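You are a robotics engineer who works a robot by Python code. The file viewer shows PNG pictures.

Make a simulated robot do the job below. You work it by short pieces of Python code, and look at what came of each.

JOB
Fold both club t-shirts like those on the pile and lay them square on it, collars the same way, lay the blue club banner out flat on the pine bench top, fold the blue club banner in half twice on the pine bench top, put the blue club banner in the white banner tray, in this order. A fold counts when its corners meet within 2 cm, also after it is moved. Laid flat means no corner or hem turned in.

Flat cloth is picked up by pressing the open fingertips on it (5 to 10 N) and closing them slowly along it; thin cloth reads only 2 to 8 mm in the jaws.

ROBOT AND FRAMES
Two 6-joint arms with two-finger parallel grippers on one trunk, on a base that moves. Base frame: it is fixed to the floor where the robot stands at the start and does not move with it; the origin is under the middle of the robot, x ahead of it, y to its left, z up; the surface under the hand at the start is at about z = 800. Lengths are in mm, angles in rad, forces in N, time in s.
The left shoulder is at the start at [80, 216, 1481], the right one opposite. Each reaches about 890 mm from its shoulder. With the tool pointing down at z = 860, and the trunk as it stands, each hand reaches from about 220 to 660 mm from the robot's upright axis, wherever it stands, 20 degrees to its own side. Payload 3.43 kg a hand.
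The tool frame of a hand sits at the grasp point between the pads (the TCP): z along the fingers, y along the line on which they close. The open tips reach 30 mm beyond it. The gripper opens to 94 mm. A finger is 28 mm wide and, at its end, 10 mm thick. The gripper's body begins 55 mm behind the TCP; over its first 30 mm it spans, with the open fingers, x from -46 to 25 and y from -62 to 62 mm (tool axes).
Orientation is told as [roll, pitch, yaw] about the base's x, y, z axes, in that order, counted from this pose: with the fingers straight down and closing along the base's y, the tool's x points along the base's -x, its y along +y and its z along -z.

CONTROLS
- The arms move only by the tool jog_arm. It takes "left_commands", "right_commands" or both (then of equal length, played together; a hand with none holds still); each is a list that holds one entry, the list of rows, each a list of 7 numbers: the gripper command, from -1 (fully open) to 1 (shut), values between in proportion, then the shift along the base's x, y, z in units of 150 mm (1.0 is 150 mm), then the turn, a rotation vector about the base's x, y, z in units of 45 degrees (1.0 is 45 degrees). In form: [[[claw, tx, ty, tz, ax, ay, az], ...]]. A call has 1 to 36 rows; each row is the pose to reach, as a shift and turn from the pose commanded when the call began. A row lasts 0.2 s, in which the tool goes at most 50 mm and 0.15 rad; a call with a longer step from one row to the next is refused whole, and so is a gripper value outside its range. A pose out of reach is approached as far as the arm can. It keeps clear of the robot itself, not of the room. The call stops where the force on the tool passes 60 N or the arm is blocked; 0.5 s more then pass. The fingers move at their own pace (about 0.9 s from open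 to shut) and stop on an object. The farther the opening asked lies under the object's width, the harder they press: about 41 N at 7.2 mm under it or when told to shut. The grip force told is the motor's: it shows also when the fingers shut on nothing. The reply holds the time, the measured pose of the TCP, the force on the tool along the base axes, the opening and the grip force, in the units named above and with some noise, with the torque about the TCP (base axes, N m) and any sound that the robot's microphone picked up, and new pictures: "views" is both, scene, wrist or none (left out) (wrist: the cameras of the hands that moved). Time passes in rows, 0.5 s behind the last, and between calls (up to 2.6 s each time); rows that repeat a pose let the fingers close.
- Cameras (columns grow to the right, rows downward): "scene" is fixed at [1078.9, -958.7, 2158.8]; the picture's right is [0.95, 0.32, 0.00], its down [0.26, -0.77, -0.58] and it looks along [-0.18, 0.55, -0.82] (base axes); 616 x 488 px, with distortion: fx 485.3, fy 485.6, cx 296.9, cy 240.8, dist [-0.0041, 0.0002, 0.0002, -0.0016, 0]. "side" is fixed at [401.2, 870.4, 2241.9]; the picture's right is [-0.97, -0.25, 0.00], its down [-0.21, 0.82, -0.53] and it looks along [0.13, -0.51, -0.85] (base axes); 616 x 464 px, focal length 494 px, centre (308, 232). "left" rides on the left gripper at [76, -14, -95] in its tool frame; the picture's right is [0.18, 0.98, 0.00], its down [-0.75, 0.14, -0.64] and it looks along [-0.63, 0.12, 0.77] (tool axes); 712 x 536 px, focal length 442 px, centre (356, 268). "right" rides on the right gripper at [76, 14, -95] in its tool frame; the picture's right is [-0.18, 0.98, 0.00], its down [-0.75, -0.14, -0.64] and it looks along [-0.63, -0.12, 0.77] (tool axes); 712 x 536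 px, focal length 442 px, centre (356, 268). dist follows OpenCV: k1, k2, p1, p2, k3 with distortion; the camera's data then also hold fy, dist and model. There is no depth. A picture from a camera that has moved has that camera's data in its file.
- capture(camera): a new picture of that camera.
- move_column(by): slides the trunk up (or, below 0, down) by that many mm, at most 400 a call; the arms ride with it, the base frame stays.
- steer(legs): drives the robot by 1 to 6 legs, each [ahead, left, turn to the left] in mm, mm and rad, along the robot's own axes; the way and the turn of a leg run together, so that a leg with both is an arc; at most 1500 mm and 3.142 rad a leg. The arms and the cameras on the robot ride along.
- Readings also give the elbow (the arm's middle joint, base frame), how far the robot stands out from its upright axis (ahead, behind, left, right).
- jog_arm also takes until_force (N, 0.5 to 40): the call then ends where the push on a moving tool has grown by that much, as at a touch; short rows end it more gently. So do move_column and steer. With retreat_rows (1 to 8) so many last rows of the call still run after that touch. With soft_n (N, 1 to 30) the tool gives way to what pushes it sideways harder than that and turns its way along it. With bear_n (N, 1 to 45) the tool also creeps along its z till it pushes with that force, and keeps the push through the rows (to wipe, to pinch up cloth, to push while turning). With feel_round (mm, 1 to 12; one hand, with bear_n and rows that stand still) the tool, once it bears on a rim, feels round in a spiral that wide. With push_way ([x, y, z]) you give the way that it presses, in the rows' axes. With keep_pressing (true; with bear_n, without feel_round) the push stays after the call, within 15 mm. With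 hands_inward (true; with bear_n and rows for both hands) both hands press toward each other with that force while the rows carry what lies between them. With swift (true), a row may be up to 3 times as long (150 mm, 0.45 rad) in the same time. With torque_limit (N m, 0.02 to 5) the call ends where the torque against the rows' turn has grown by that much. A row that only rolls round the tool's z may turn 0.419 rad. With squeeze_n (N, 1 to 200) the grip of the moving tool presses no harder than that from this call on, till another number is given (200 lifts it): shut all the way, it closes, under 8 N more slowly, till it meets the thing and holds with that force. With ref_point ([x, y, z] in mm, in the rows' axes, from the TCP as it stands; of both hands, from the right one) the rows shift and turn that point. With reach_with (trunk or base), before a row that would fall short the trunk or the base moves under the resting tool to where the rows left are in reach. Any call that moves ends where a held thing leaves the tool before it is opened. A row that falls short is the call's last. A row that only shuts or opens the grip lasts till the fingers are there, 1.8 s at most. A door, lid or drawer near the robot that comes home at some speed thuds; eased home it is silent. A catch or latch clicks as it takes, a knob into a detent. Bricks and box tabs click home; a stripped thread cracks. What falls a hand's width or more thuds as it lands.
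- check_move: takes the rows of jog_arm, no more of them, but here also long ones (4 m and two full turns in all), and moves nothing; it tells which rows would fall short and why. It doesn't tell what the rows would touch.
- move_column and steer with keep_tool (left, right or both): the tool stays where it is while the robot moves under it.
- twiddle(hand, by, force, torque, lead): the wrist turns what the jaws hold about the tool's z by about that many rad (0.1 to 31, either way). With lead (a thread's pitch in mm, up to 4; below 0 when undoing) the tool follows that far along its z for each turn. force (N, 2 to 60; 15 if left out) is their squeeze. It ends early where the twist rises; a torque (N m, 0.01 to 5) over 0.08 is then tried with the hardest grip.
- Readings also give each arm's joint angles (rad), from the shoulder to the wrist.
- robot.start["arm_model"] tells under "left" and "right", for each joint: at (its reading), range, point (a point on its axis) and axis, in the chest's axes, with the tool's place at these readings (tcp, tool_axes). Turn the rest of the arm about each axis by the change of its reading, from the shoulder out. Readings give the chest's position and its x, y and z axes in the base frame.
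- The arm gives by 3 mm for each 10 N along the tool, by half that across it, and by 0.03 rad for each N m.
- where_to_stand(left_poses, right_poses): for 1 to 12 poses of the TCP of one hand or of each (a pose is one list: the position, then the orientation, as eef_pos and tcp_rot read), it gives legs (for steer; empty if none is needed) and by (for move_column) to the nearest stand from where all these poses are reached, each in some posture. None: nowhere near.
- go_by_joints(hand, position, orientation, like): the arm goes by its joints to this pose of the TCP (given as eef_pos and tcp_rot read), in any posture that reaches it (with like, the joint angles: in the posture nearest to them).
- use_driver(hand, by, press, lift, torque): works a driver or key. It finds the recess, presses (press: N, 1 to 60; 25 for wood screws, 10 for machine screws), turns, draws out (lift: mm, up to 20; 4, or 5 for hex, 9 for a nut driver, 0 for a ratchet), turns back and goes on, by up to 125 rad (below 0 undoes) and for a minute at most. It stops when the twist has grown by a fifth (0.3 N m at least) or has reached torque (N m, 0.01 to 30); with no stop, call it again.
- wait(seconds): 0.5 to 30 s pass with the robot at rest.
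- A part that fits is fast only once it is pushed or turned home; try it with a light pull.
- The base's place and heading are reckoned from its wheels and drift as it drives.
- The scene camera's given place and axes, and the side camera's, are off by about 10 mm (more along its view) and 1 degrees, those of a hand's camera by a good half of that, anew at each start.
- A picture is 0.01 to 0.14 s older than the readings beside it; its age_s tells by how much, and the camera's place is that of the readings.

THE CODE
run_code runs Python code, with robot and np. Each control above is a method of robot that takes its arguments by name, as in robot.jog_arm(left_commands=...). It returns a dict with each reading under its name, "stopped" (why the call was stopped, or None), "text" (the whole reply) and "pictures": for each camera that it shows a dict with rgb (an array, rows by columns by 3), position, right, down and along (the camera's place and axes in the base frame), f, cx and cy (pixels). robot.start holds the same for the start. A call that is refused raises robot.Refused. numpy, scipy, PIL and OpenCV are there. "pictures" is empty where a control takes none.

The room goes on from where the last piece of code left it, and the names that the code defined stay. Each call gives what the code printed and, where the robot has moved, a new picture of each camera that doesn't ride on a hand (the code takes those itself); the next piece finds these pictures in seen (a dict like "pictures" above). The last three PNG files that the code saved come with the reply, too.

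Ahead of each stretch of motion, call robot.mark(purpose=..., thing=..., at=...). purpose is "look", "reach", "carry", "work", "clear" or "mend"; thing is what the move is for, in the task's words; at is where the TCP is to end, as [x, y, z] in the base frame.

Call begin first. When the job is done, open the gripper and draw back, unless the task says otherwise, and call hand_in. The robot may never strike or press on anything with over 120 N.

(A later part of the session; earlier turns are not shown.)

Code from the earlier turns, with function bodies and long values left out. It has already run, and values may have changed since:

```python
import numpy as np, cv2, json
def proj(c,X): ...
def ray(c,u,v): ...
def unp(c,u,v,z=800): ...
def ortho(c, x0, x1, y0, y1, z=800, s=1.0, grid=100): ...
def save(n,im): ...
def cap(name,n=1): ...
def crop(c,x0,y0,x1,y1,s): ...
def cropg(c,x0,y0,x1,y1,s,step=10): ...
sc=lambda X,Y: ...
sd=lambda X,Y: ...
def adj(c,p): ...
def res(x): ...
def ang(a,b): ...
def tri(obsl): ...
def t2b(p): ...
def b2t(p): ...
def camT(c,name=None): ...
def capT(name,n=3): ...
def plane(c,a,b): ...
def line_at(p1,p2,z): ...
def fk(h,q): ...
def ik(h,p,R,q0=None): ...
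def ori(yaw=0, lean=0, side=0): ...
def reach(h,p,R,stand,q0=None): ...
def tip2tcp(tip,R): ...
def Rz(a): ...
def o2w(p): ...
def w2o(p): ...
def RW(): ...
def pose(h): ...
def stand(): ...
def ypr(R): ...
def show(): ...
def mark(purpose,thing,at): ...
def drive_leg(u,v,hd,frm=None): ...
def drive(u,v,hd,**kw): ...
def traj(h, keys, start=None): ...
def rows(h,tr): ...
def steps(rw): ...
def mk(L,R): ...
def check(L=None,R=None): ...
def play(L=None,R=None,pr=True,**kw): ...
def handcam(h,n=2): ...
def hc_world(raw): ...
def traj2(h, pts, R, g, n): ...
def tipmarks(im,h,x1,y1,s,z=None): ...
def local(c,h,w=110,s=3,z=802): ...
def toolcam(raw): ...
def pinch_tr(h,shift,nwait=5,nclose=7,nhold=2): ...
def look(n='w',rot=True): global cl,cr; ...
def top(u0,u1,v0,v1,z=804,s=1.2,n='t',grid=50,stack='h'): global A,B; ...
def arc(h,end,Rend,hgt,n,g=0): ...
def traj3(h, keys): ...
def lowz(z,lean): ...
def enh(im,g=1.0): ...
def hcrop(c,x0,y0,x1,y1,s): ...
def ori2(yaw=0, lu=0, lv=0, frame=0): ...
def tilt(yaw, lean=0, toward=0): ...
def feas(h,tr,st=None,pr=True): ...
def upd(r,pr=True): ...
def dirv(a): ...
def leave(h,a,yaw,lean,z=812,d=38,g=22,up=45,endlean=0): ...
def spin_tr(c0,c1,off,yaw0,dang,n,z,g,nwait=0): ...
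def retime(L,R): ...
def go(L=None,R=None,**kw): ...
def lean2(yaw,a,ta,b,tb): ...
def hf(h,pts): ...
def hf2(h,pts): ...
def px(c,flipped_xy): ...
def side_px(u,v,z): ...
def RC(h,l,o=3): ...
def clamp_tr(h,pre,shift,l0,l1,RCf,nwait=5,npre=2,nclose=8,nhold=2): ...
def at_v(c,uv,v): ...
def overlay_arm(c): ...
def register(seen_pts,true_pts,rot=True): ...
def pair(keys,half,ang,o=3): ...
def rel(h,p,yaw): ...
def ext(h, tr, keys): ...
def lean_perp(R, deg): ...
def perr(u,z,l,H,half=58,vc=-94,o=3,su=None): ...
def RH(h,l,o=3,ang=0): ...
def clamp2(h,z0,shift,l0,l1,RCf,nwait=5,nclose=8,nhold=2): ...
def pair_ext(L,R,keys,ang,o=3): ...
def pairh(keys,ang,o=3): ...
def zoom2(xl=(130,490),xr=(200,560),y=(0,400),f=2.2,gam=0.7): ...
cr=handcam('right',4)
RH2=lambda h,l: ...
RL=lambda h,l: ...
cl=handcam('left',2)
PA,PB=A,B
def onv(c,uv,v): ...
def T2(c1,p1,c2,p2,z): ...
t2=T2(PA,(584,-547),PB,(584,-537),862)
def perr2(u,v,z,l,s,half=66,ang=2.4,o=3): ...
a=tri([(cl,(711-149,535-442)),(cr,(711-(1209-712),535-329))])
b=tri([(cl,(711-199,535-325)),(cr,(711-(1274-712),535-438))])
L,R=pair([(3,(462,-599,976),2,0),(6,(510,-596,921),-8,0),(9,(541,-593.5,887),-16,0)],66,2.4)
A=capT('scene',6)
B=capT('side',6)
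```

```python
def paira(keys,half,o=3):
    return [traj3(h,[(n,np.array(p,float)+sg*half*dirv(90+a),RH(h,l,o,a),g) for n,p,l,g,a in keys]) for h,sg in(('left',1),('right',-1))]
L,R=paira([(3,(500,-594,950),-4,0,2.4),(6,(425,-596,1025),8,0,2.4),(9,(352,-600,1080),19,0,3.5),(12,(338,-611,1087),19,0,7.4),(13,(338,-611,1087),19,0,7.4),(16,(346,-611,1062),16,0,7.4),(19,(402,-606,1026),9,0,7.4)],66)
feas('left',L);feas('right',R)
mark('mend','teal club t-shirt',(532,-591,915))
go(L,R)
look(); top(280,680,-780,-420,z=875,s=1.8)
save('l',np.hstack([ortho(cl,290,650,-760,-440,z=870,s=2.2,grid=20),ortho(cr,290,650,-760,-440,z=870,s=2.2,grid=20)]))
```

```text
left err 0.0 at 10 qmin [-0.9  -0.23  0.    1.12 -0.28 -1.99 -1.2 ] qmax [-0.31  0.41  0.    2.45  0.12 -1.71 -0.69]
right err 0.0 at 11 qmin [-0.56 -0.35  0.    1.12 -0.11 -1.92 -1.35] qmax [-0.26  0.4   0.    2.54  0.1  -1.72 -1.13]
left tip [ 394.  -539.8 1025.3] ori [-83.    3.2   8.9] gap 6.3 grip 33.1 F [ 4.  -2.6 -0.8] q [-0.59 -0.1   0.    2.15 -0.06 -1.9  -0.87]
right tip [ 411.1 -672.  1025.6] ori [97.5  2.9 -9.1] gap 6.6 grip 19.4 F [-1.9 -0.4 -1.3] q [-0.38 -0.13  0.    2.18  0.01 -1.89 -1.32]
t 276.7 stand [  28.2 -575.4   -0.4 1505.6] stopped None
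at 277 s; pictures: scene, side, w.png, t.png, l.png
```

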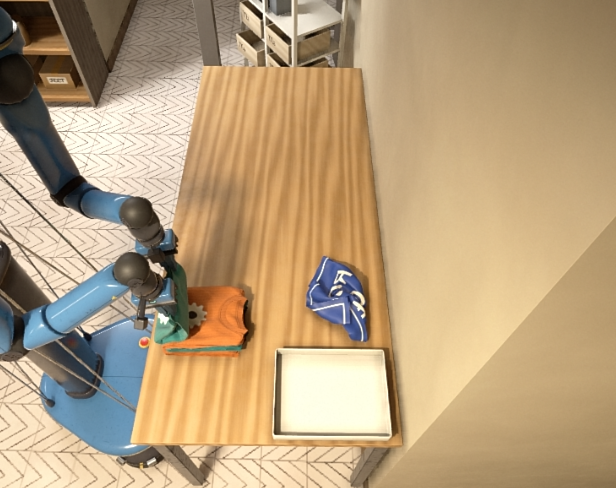

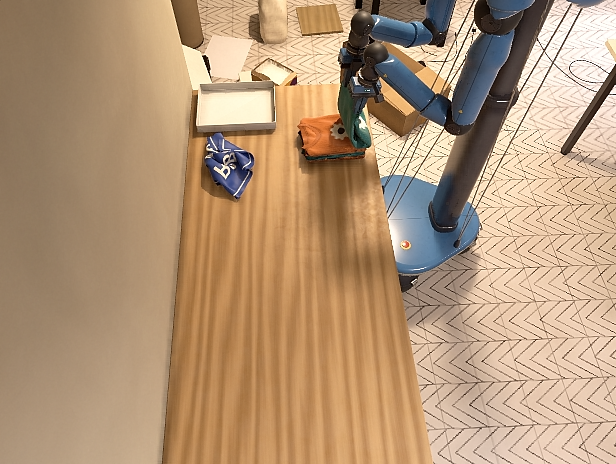

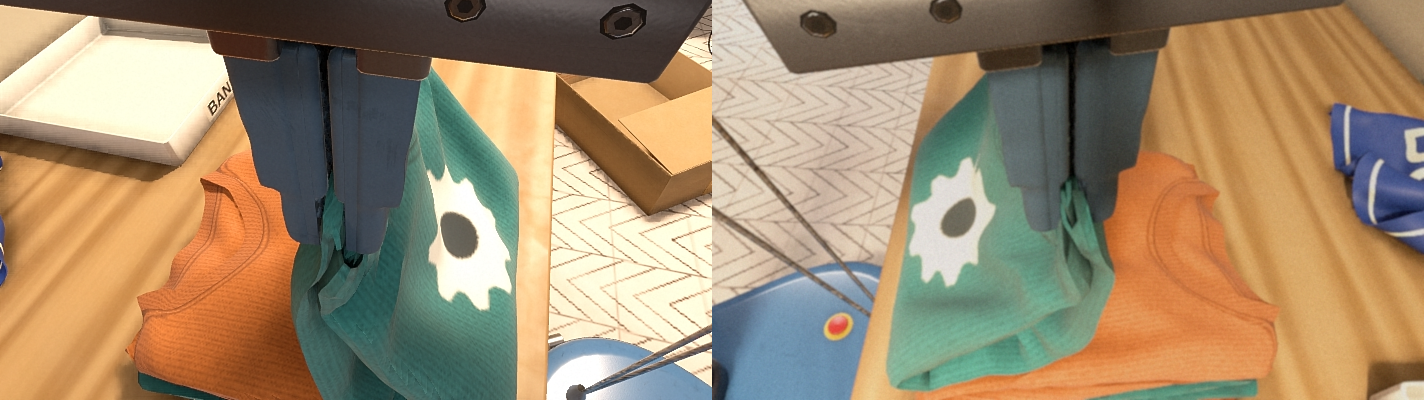

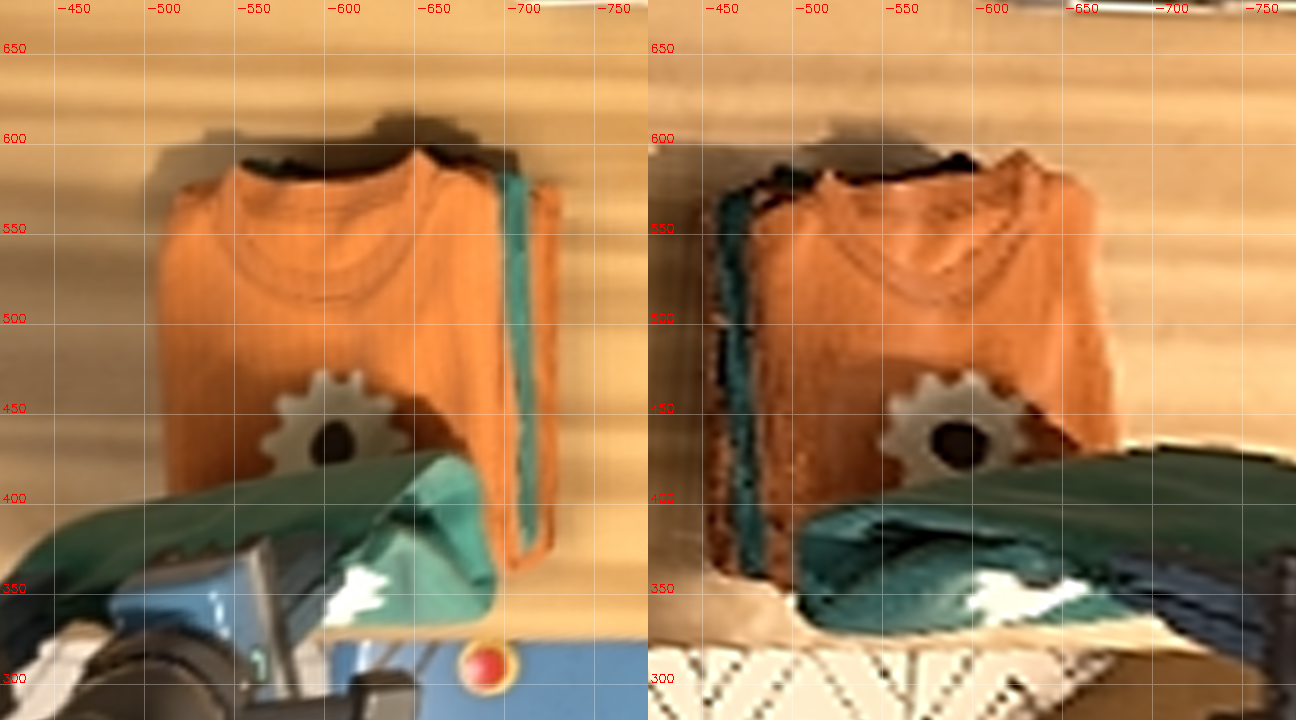

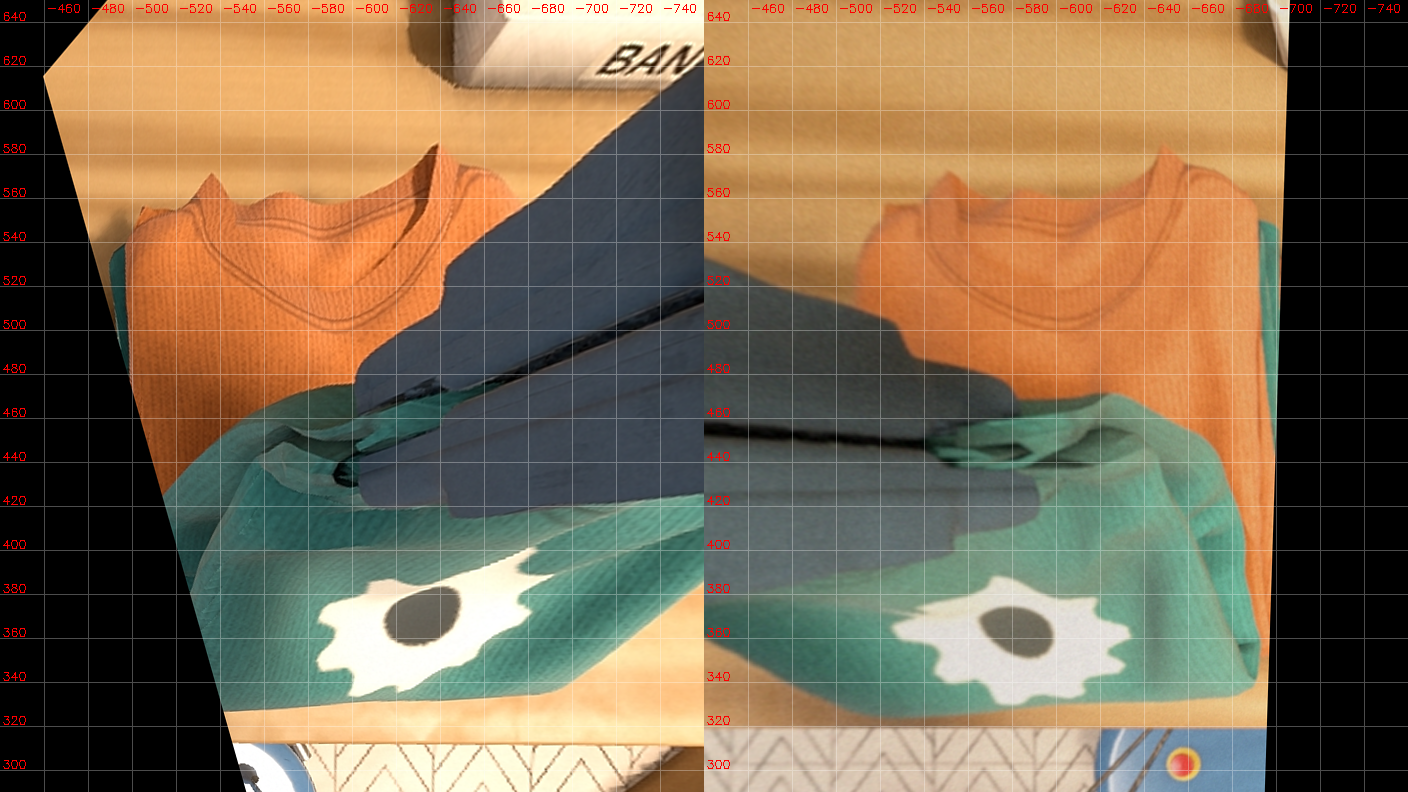

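```python
L,R=paira([(3,(460,-601,974),2,0,7.4),(6,(505,-596,920),-8,0,7.2),(9,(534,-592,887),-16,0,7)],66)
feas('left',L);feas('right',R)
go(L,R)
look(); top(280,680,-780,-420,z=885,s=1.8)
save('l',np.hstack([local(cl,'left',w=110,s=3,z=865),local(cr,'right',w=110,s=3,z=865)]))
```

```text
left err 0.0 at 8 qmin [-0.54 -0.05  0.    0.97 -0.03 -1.88 -1.15] qmax [-0.29  0.45  0.    2.05  0.16 -1.66 -0.91]
right err 0.0 at 8 qmin [-0.35 -0.06  0.    0.85  0.03 -1.88 -1.44] qmax [-0.26  0.53  0.    2.07  0.09 -1.64 -1.35]
left tip [ 525.6 -526.5  887.2] ori [-82.2   2.9 -16. ] gap 6.3 grip 32.4 F [ 2.2 -2.1 -0.1] q [-0.28  0.45  0.    0.97  0.16 -1.66 -1.16]
right tip [ 541.6 -657.1  887.2] ori [96.6  3.2 16.1] gap 6.6 grip 19.5 F [2.1 0.7 0.9] q [-0.26  0.53  0.    0.84  0.09 -1.64 -1.44]
t 279.6 stand [  28.  -575.3   -0.4 1505.6] stopped None
at 280 s; pictures: scene, side, w.png, t.png, l.png
```

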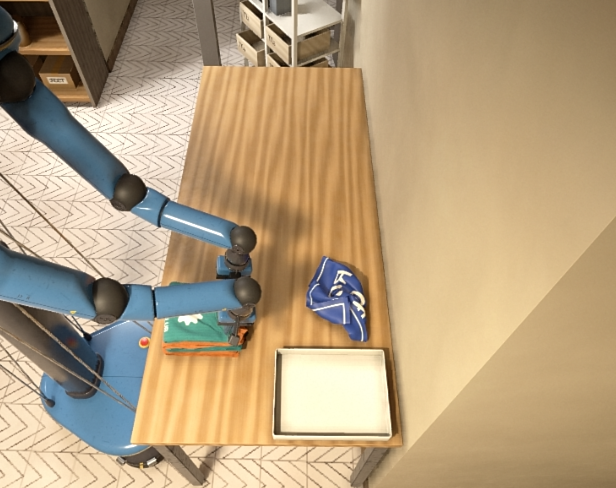

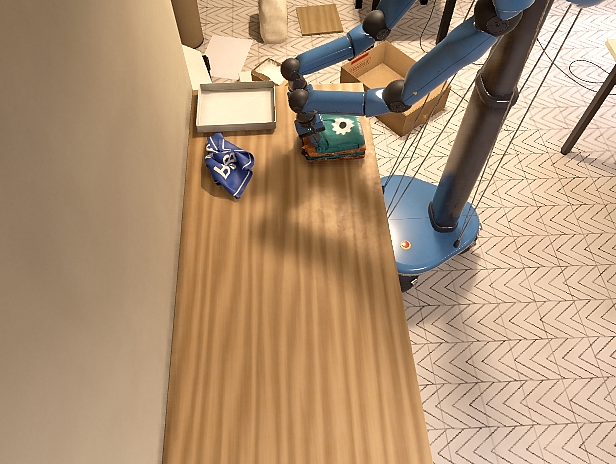

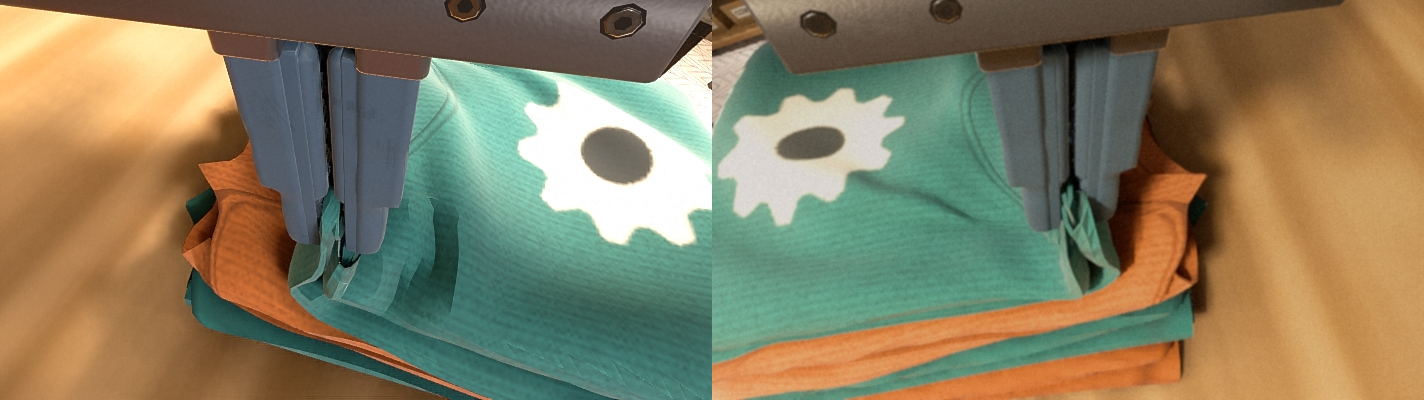

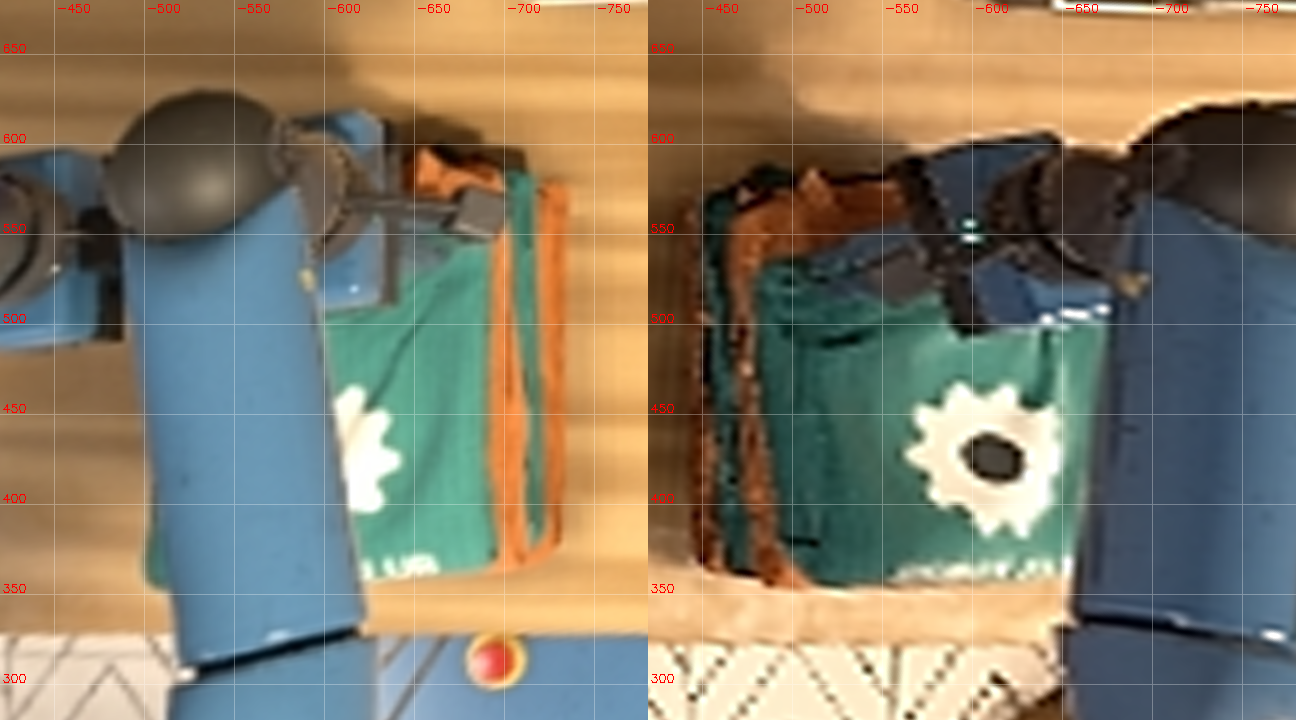

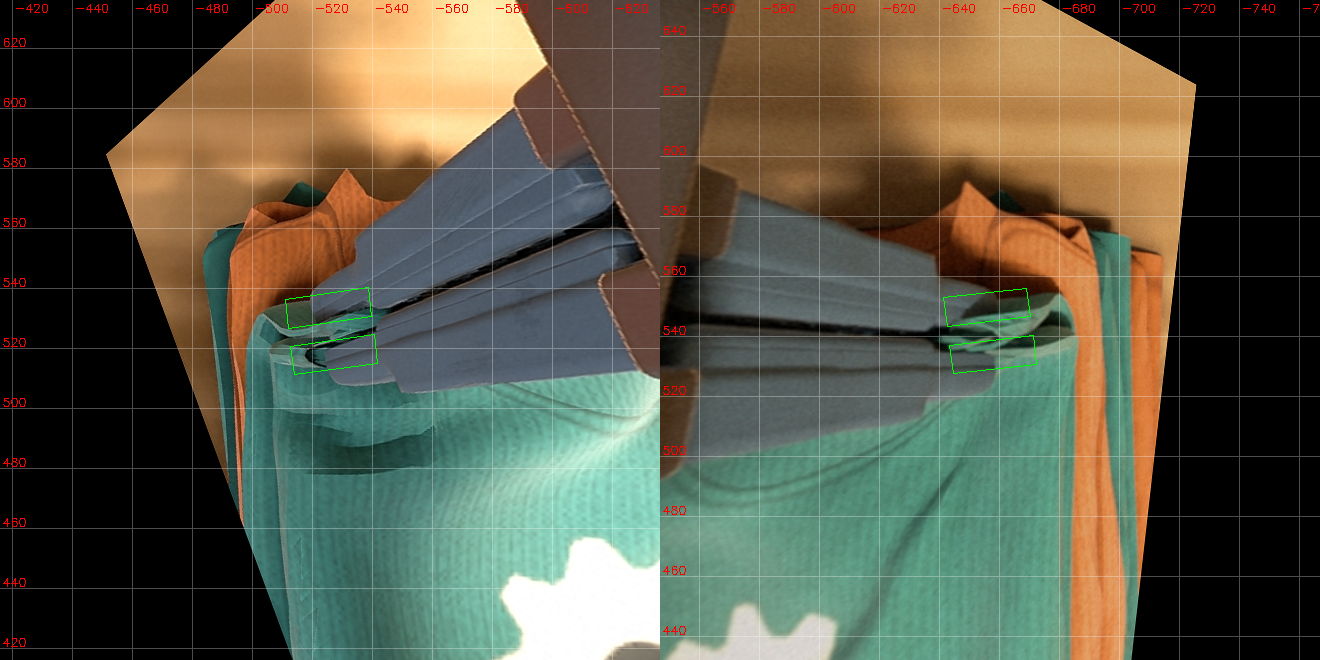

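```python
L,R=paira([(1,(537,-591.5,885),-14,14,7),(2,(543,-591,883),-11,24,7),(6,(585,-587,881),-5,24,5),(8,(603,-586,885),-3,24,4),(11,(606,-586,930),4,28,3)],66)
feas('left',L);feas('right',R)
mark('clear','teal club t-shirt',(606,-586,960))
go(L,R)
look(); top(280,680,-780,-420,z=880,s=1.8)
save('l',np.hstack([ortho(cl,440,640,-720,-460,z=872,s=3,grid=20),ortho(cr,440,640,-720,-460,z=872,s=3,grid=20)]))
```

```text
left err 0.0 at 0 qmin [-0.3   0.42  0.    0.86  0.03 -1.63 -1.23] qmax [-0.28  0.53  0.    1.19  0.15 -1.42 -1.14]
right err 0.0 at 0 qmin [-0.26  0.43  0.    0.79  0.04 -1.62 -1.44] qmax [-0.25  0.57  0.    1.17  0.08 -1.4  -1.37]
left tip [ 602.6 -520.7  929.7] ori [-87.4   2.8   3.9] gap 28.1 grip 0.1 F [ 3.3  0.5 -0.3] q [-0.29  0.42  0.    1.19  0.02 -1.53 -1.23]
right tip [ 610.  -652.   930.3] ori [93.1  2.9 -3.9] gap 28.4 grip 0.0 F [ 0.3 -0.5  0.5] q [-0.26  0.44  0.    1.16  0.04 -1.52 -1.36]
t 282.8 stand [  28.  -575.3   -0.4 1505.6] stopped None
at 283 s; pictures: scene, side, w.png, t.png, l.png
```

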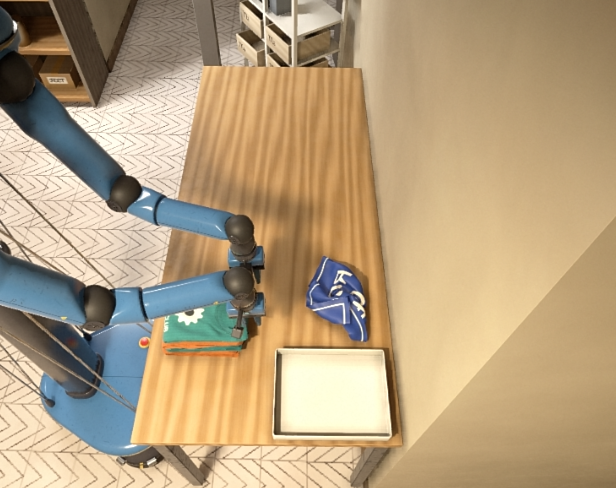

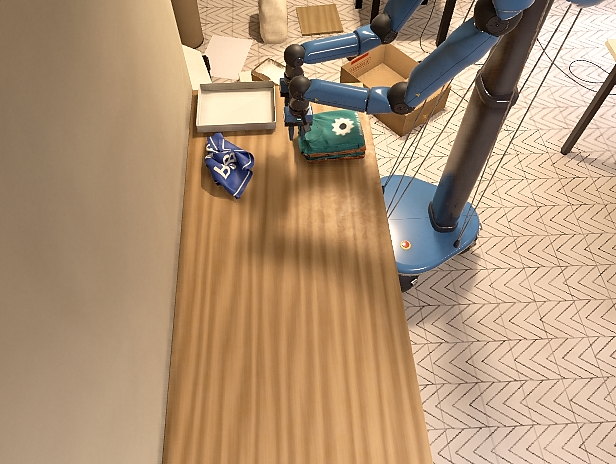

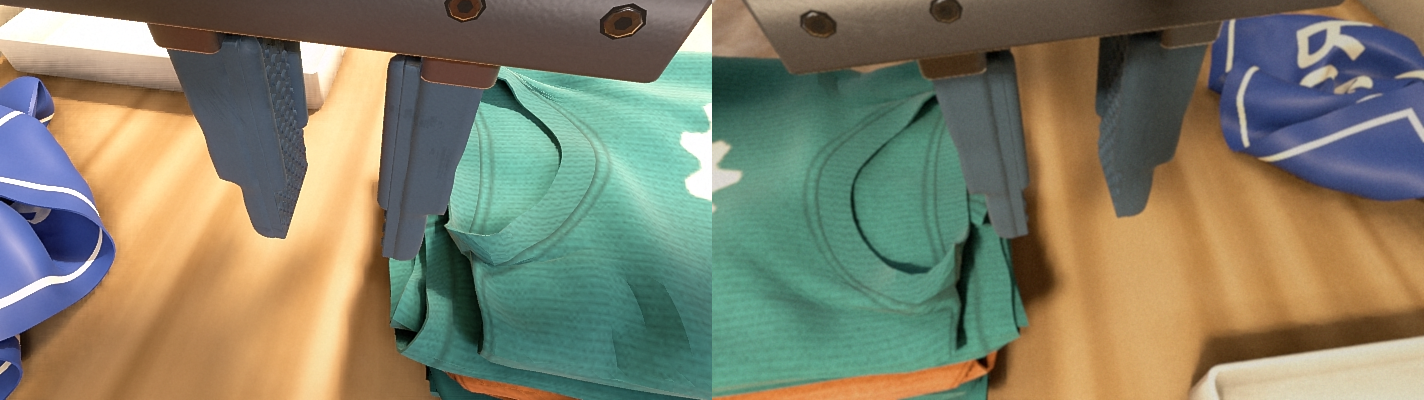

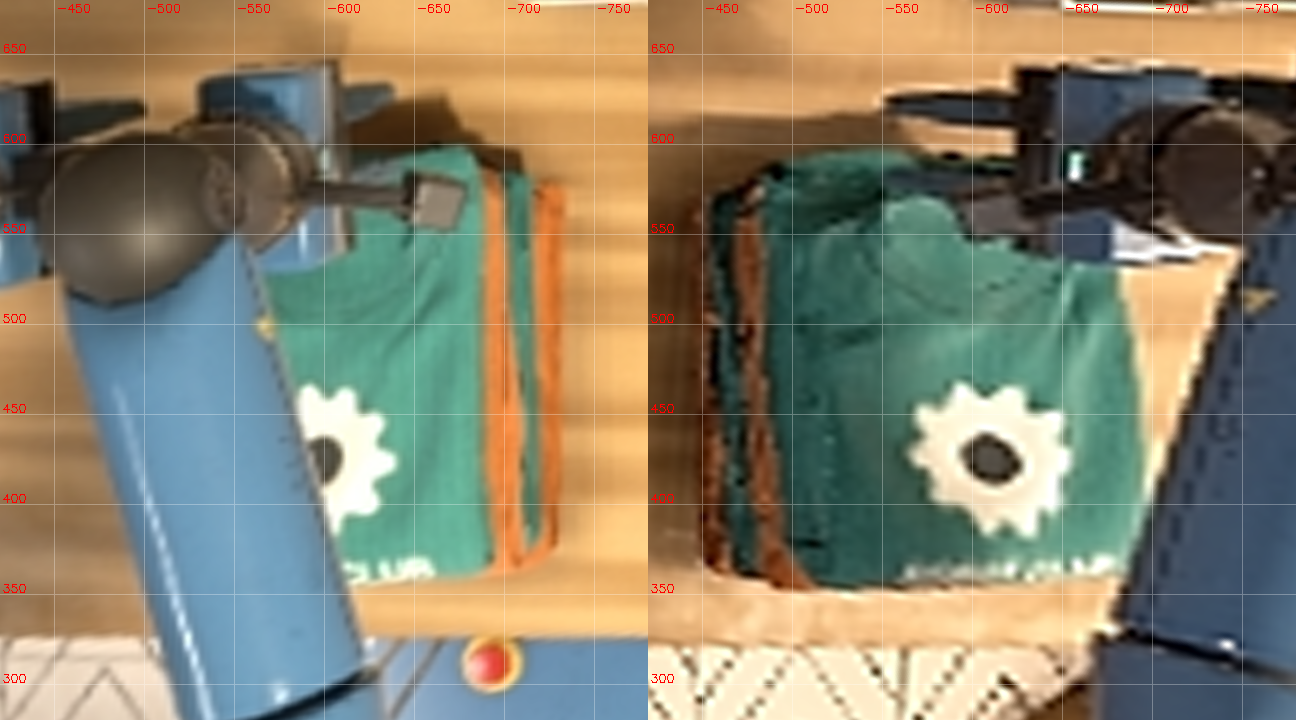

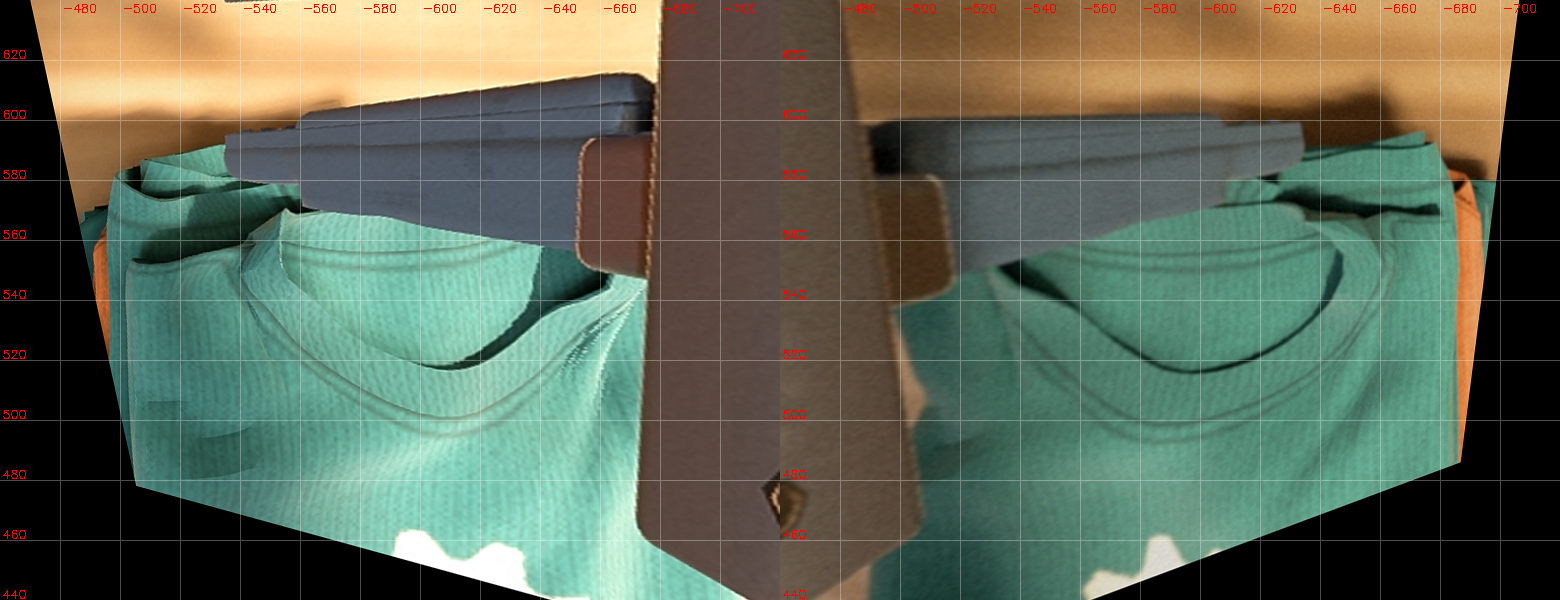

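```python
import linecache
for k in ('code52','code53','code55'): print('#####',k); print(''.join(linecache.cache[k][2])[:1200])
cl=handcam('left',4); cr=handcam('right',4)
zoom2((370,712),(10,352),(40,400),2.4,0.8)
c1l,c1r=cl,cr
```

```text
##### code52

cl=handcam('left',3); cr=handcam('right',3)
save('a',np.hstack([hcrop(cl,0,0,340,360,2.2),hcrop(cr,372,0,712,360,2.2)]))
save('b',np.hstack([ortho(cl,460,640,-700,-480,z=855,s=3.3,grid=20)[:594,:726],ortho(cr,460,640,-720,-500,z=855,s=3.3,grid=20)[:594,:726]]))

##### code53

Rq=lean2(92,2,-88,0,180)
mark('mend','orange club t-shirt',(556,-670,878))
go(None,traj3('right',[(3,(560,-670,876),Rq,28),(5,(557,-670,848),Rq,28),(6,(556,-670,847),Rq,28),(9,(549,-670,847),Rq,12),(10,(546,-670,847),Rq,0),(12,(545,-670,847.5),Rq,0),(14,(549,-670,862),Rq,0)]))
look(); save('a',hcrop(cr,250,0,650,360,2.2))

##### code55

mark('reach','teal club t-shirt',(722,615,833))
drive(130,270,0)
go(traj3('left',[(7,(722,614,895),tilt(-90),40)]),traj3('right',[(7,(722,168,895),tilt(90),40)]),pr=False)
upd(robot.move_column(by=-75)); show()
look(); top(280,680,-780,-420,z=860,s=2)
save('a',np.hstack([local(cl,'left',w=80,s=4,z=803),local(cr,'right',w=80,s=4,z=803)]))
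at 283 s; pictures: z.png
```

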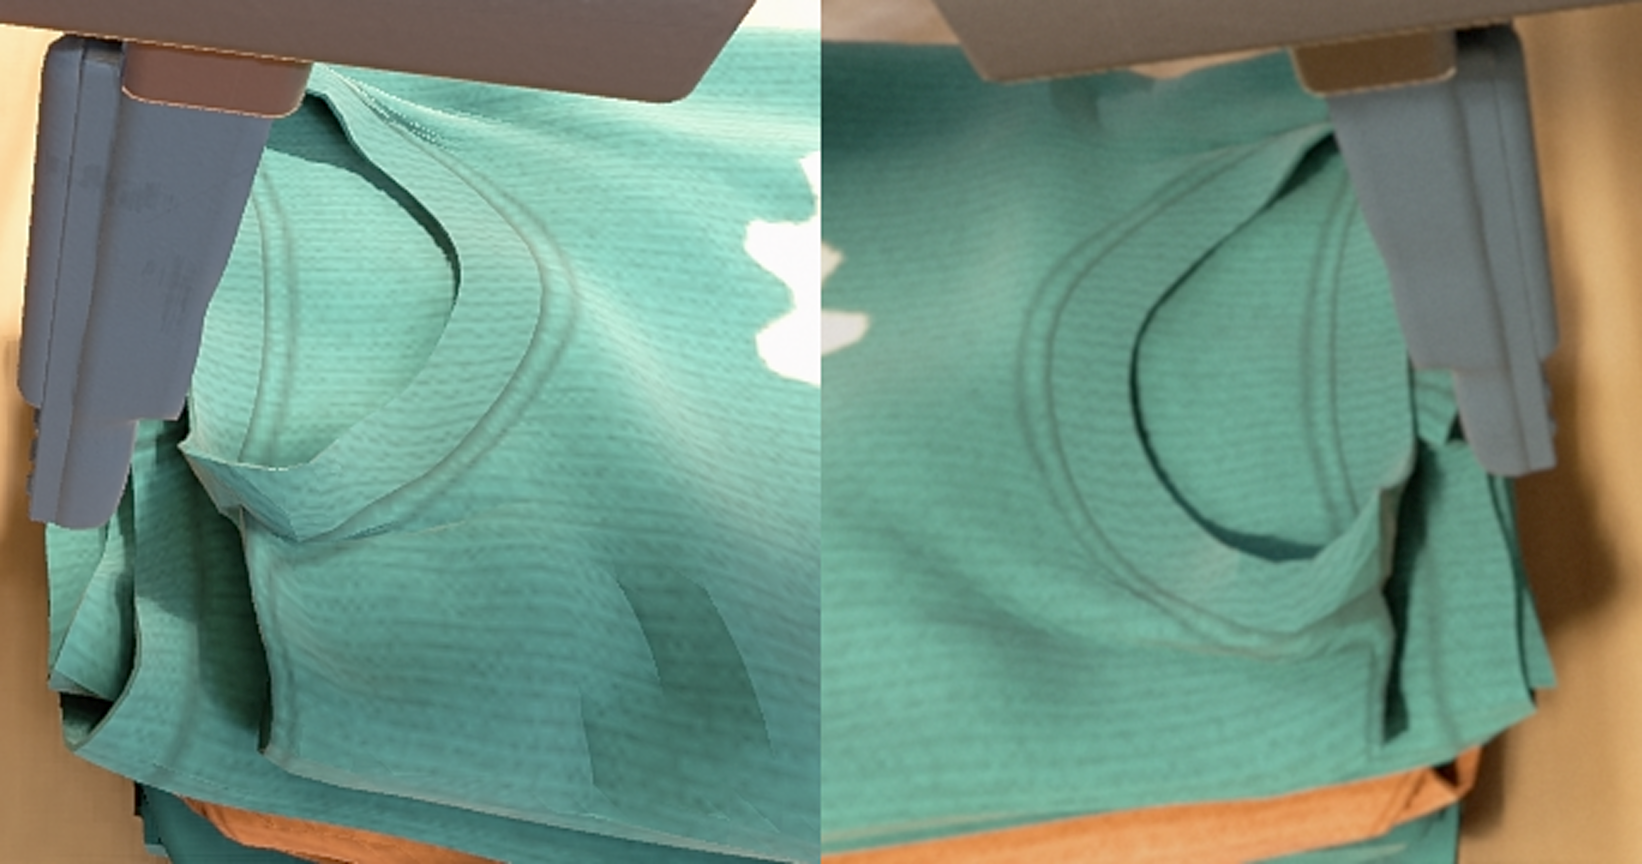

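```python
L=traj3('left',[(3,(565,-522,922),RH('left',2,2,3),29),(5,(548,-522,905),RH('left',0,2,3),30)])
R=traj3('right',[(3,(578,-662,922),RH('right',2,2,3),29),(5,(564,-665,905),RH('right',0,2,3),30)])
mark('mend','teal club t-shirt',(548,-522,905))
go(L,R); cl=handcam('left',3); cr=handcam('right',3)
zoom2((170,512),(200,542),(40,400),2.4,0.8)
```

```text
left tip [ 547.5 -521.9  905.2] ori [-86.6   2.1   0.2] gap 28.1 grip 0.2 F [ 2.8  0.4 -0.1] q [-0.32  0.3   0.    1.28  0.03 -1.57 -1.18]
right tip [ 563.7 -665.1  904.1] ori [92.9  2.1 -0.1] gap 28.4 grip 0.1 F [-0.3 -0.9  0.7] q [-0.26  0.34  0.    1.23  0.04 -1.56 -1.36]
t 284.3 stand [  28.  -575.3   -0.4 1505.6] stopped None
at 284 s; pictures: scene, side, z.png
```

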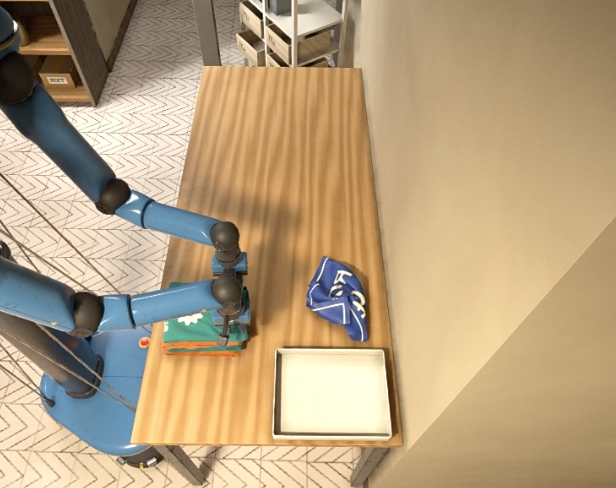

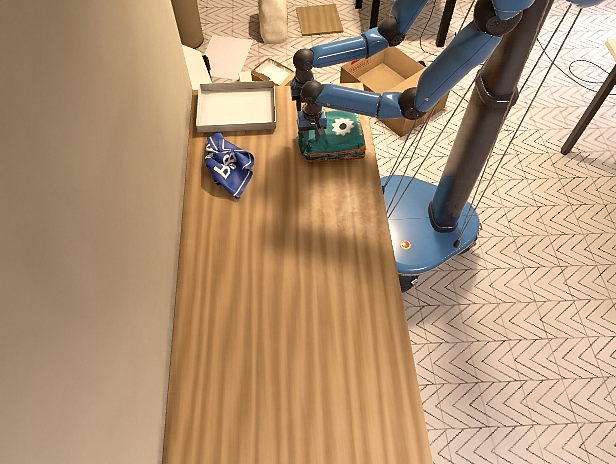

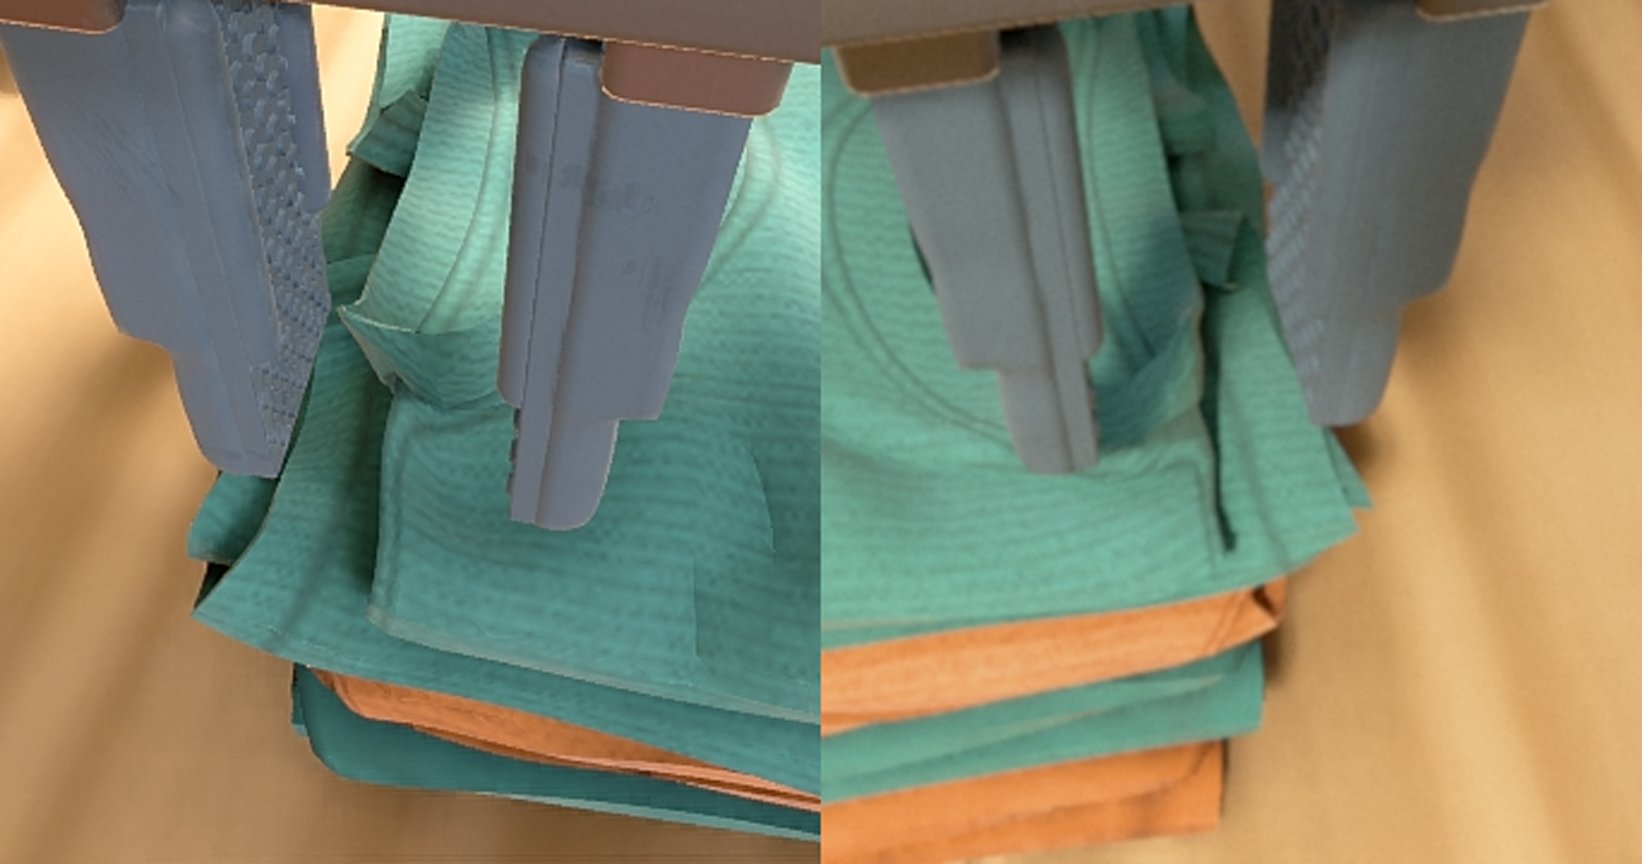

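```python
def zp(x,y,x0,y0=40,f=2.4,off=0): return px(None,(x0+(x-off)/f,y0+y/f))
for n,a,b in (('L shoulder',(261,752),(369,615)),('L collar pt',(180,447),(341,310)),('L neck/shoulder',(240,510),(390,383)),('L hem corner',(75,750),(195,613))):
    X,e=tri([(c1l,zp(*a,370)),(cl,zp(*b,170))]); print(n,X.round(1),e)
for n,a,b in (('R shoulder',(1385,743),(1227,551)),('R collar pt',(1383,487),(1198,312)),('R hem corner',(1535,712),(1357,533)),('R hem corner2',(1555,685),(1371,506))):
    X,e=tri([(c1r,zp(*a,10,off=821)),(cr,zp(*b,200,off=821))]); print(n,X.round(1),e)
```

```text
L shoulder [ 552.7 -505.9  866.6] [0.6, 0.5]
L collar pt [ 570.2 -550.7  879.1] [0.9, 0.9]
L neck/shoulder [ 559.  -541.9  874.7] [0.8, 0.9]
L hem corner [ 581.4 -503.4  856.5] [0.8, 0.8]
R shoulder [ 568.8 -680.4  872.5] [0.7, 0.7]
R collar pt [ 569.2 -643.2  886.1] [0.7, 0.7]
R hem corner [ 592.7 -673.7  858.4] [0.3, 0.4]
R hem corner2 [ 596.4 -669.3  858.2] [0.8, 0.9]
at 284 s; pictures: none, as the robot has not moved
```

```python
RLq=RH('left',0,2,5); RRq=RH('right',0,2,2)
L=traj3('left',[(3,(549,-522,866),RLq,30),(4,(549,-522,863),RLq,30),(8,(541,-522.5,863),RLq,12),(9,(537,-523,863),RLq,0),(11,(537,-523,863.5),RLq,0),(13,(541,-523,880),RLq,0)])
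R=traj3('right',[(3,(563,-665,869),RRq,30),(4,(563,-665,866),RRq,30),(8,(555,-665,866),RRq,12),(9,(551,-665,866),RRq,0),(11,(551,-665,866.5),RRq,0),(13,(554,-665,883),RRq,0)])
go(L,R); cl=handcam('left',3); cr=handcam('right',3)
zoom2((170,512),(200,542),(40,400),2.4,0.8)
```

```text
left tip [ 541.1 -522.6  879.9] ori [-85.1   2.1  -0.2] gap 2.6 grip 8.4 F [ 4.4 -0.6  0.5] q [-0.33  0.3   0.    1.21  0.04 -1.5  -1.15]
right tip [ 553.9 -665.2  883.6] ori [91.9  1.7  0.1] gap 2.6 grip 6.6 F [-0.1  0.6  1.5] q [-0.27  0.32  0.    1.19  0.03 -1.51 -1.34]
t 287.9 stand [  28.  -575.3   -0.4 1505.5] stopped None
at 288 s; pictures: scene, side, z.png
```

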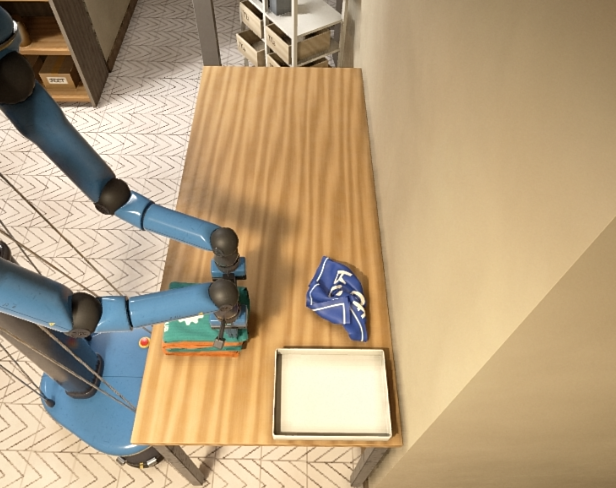

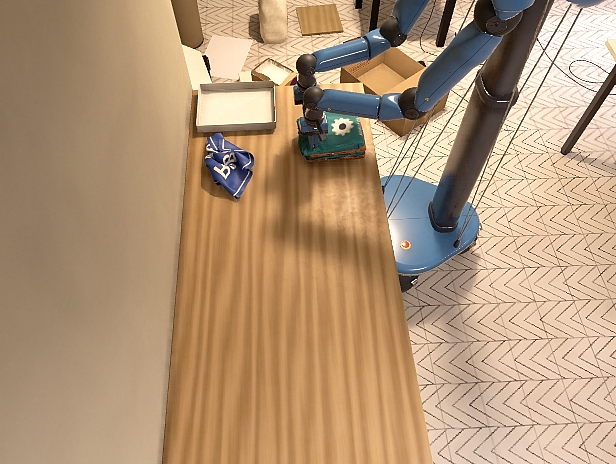

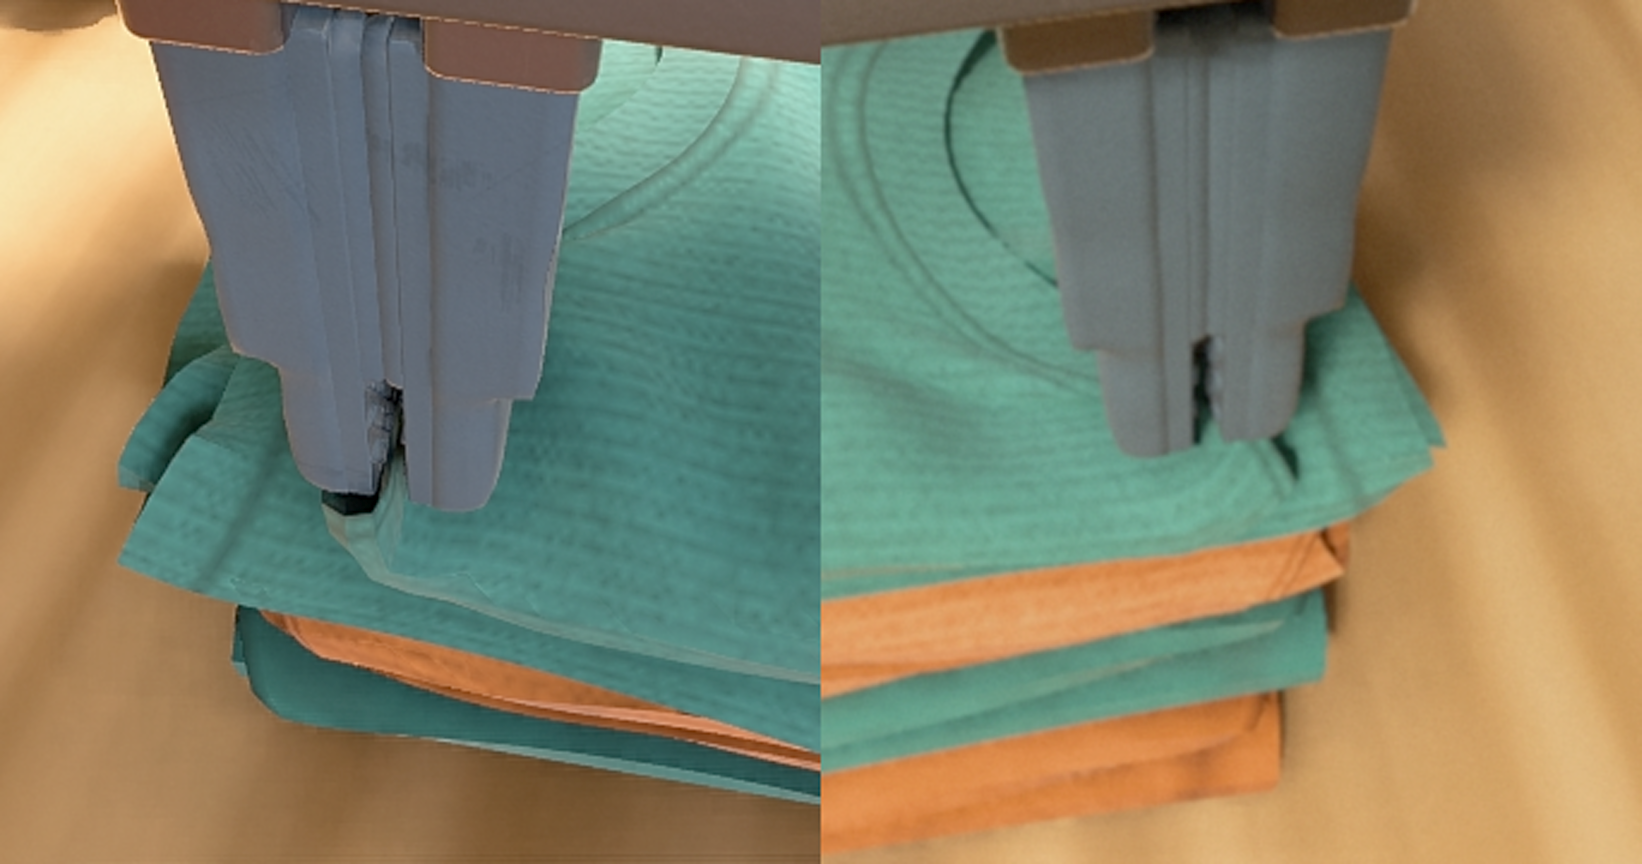

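```python
RL2=RH('left',-10,2,5); RR2=RH('right',-10,2,2)
L=traj3('left',[(2,(546,-522,898),RLq,0),(5,(558,-521.5,890),RH('left',-5,2,5),0),(7,(560,-521.5,874),RL2,0)])
R=traj3('right',[(2,(556,-665,901),RRq,0),(5,(564,-665,893),RH('right',-5,2,2),0),(7,(566,-665,878),RR2,0)])
feas('left',L);feas('right',R)
go(L,R); cl=handcam('left',3); cr=handcam('right',3)
zoom2((170,512),(200,542),(40,400),2.4,0.8); top(280,680,-780,-420,z=880,s=1.8)
save('l',np.hstack([local(cl,'left',w=70,s=5,z=862),local(cr,'right',w=70,s=5,z=862)]))
```

```text
left err 0.0 at 2 qmin [-0.33  0.3   0.    0.85  0.03 -1.56 -1.2 ] qmax [-0.29  0.51  0.    1.26  0.1  -1.51 -1.15]
right err 0.0 at 2 qmin [-0.27  0.32  0.    0.85  0.03 -1.57 -1.38] qmax [-0.24  0.52  0.    1.25  0.07 -1.53 -1.35]
left tip [ 560.4 -522.2  874.2] ori [-85.    1.9  -9.9] gap 2.6 grip 8.6 F [3.3 0.2 0.7] q [-0.29  0.52  0.    0.84  0.09 -1.51 -1.21]
right tip [ 566.3 -665.1  878.2] ori [91.6  2.2 10.1] gap 2.6 grip 6.2 F [ 1.6 -0.3  1.1] q [-0.24  0.52  0.    0.85  0.08 -1.53 -1.37]
t 292.6 stand [  28.1 -575.3   -0.4 1505.6] stopped None
at 293 s; pictures: scene, side, z.png, t.png, l.png
```

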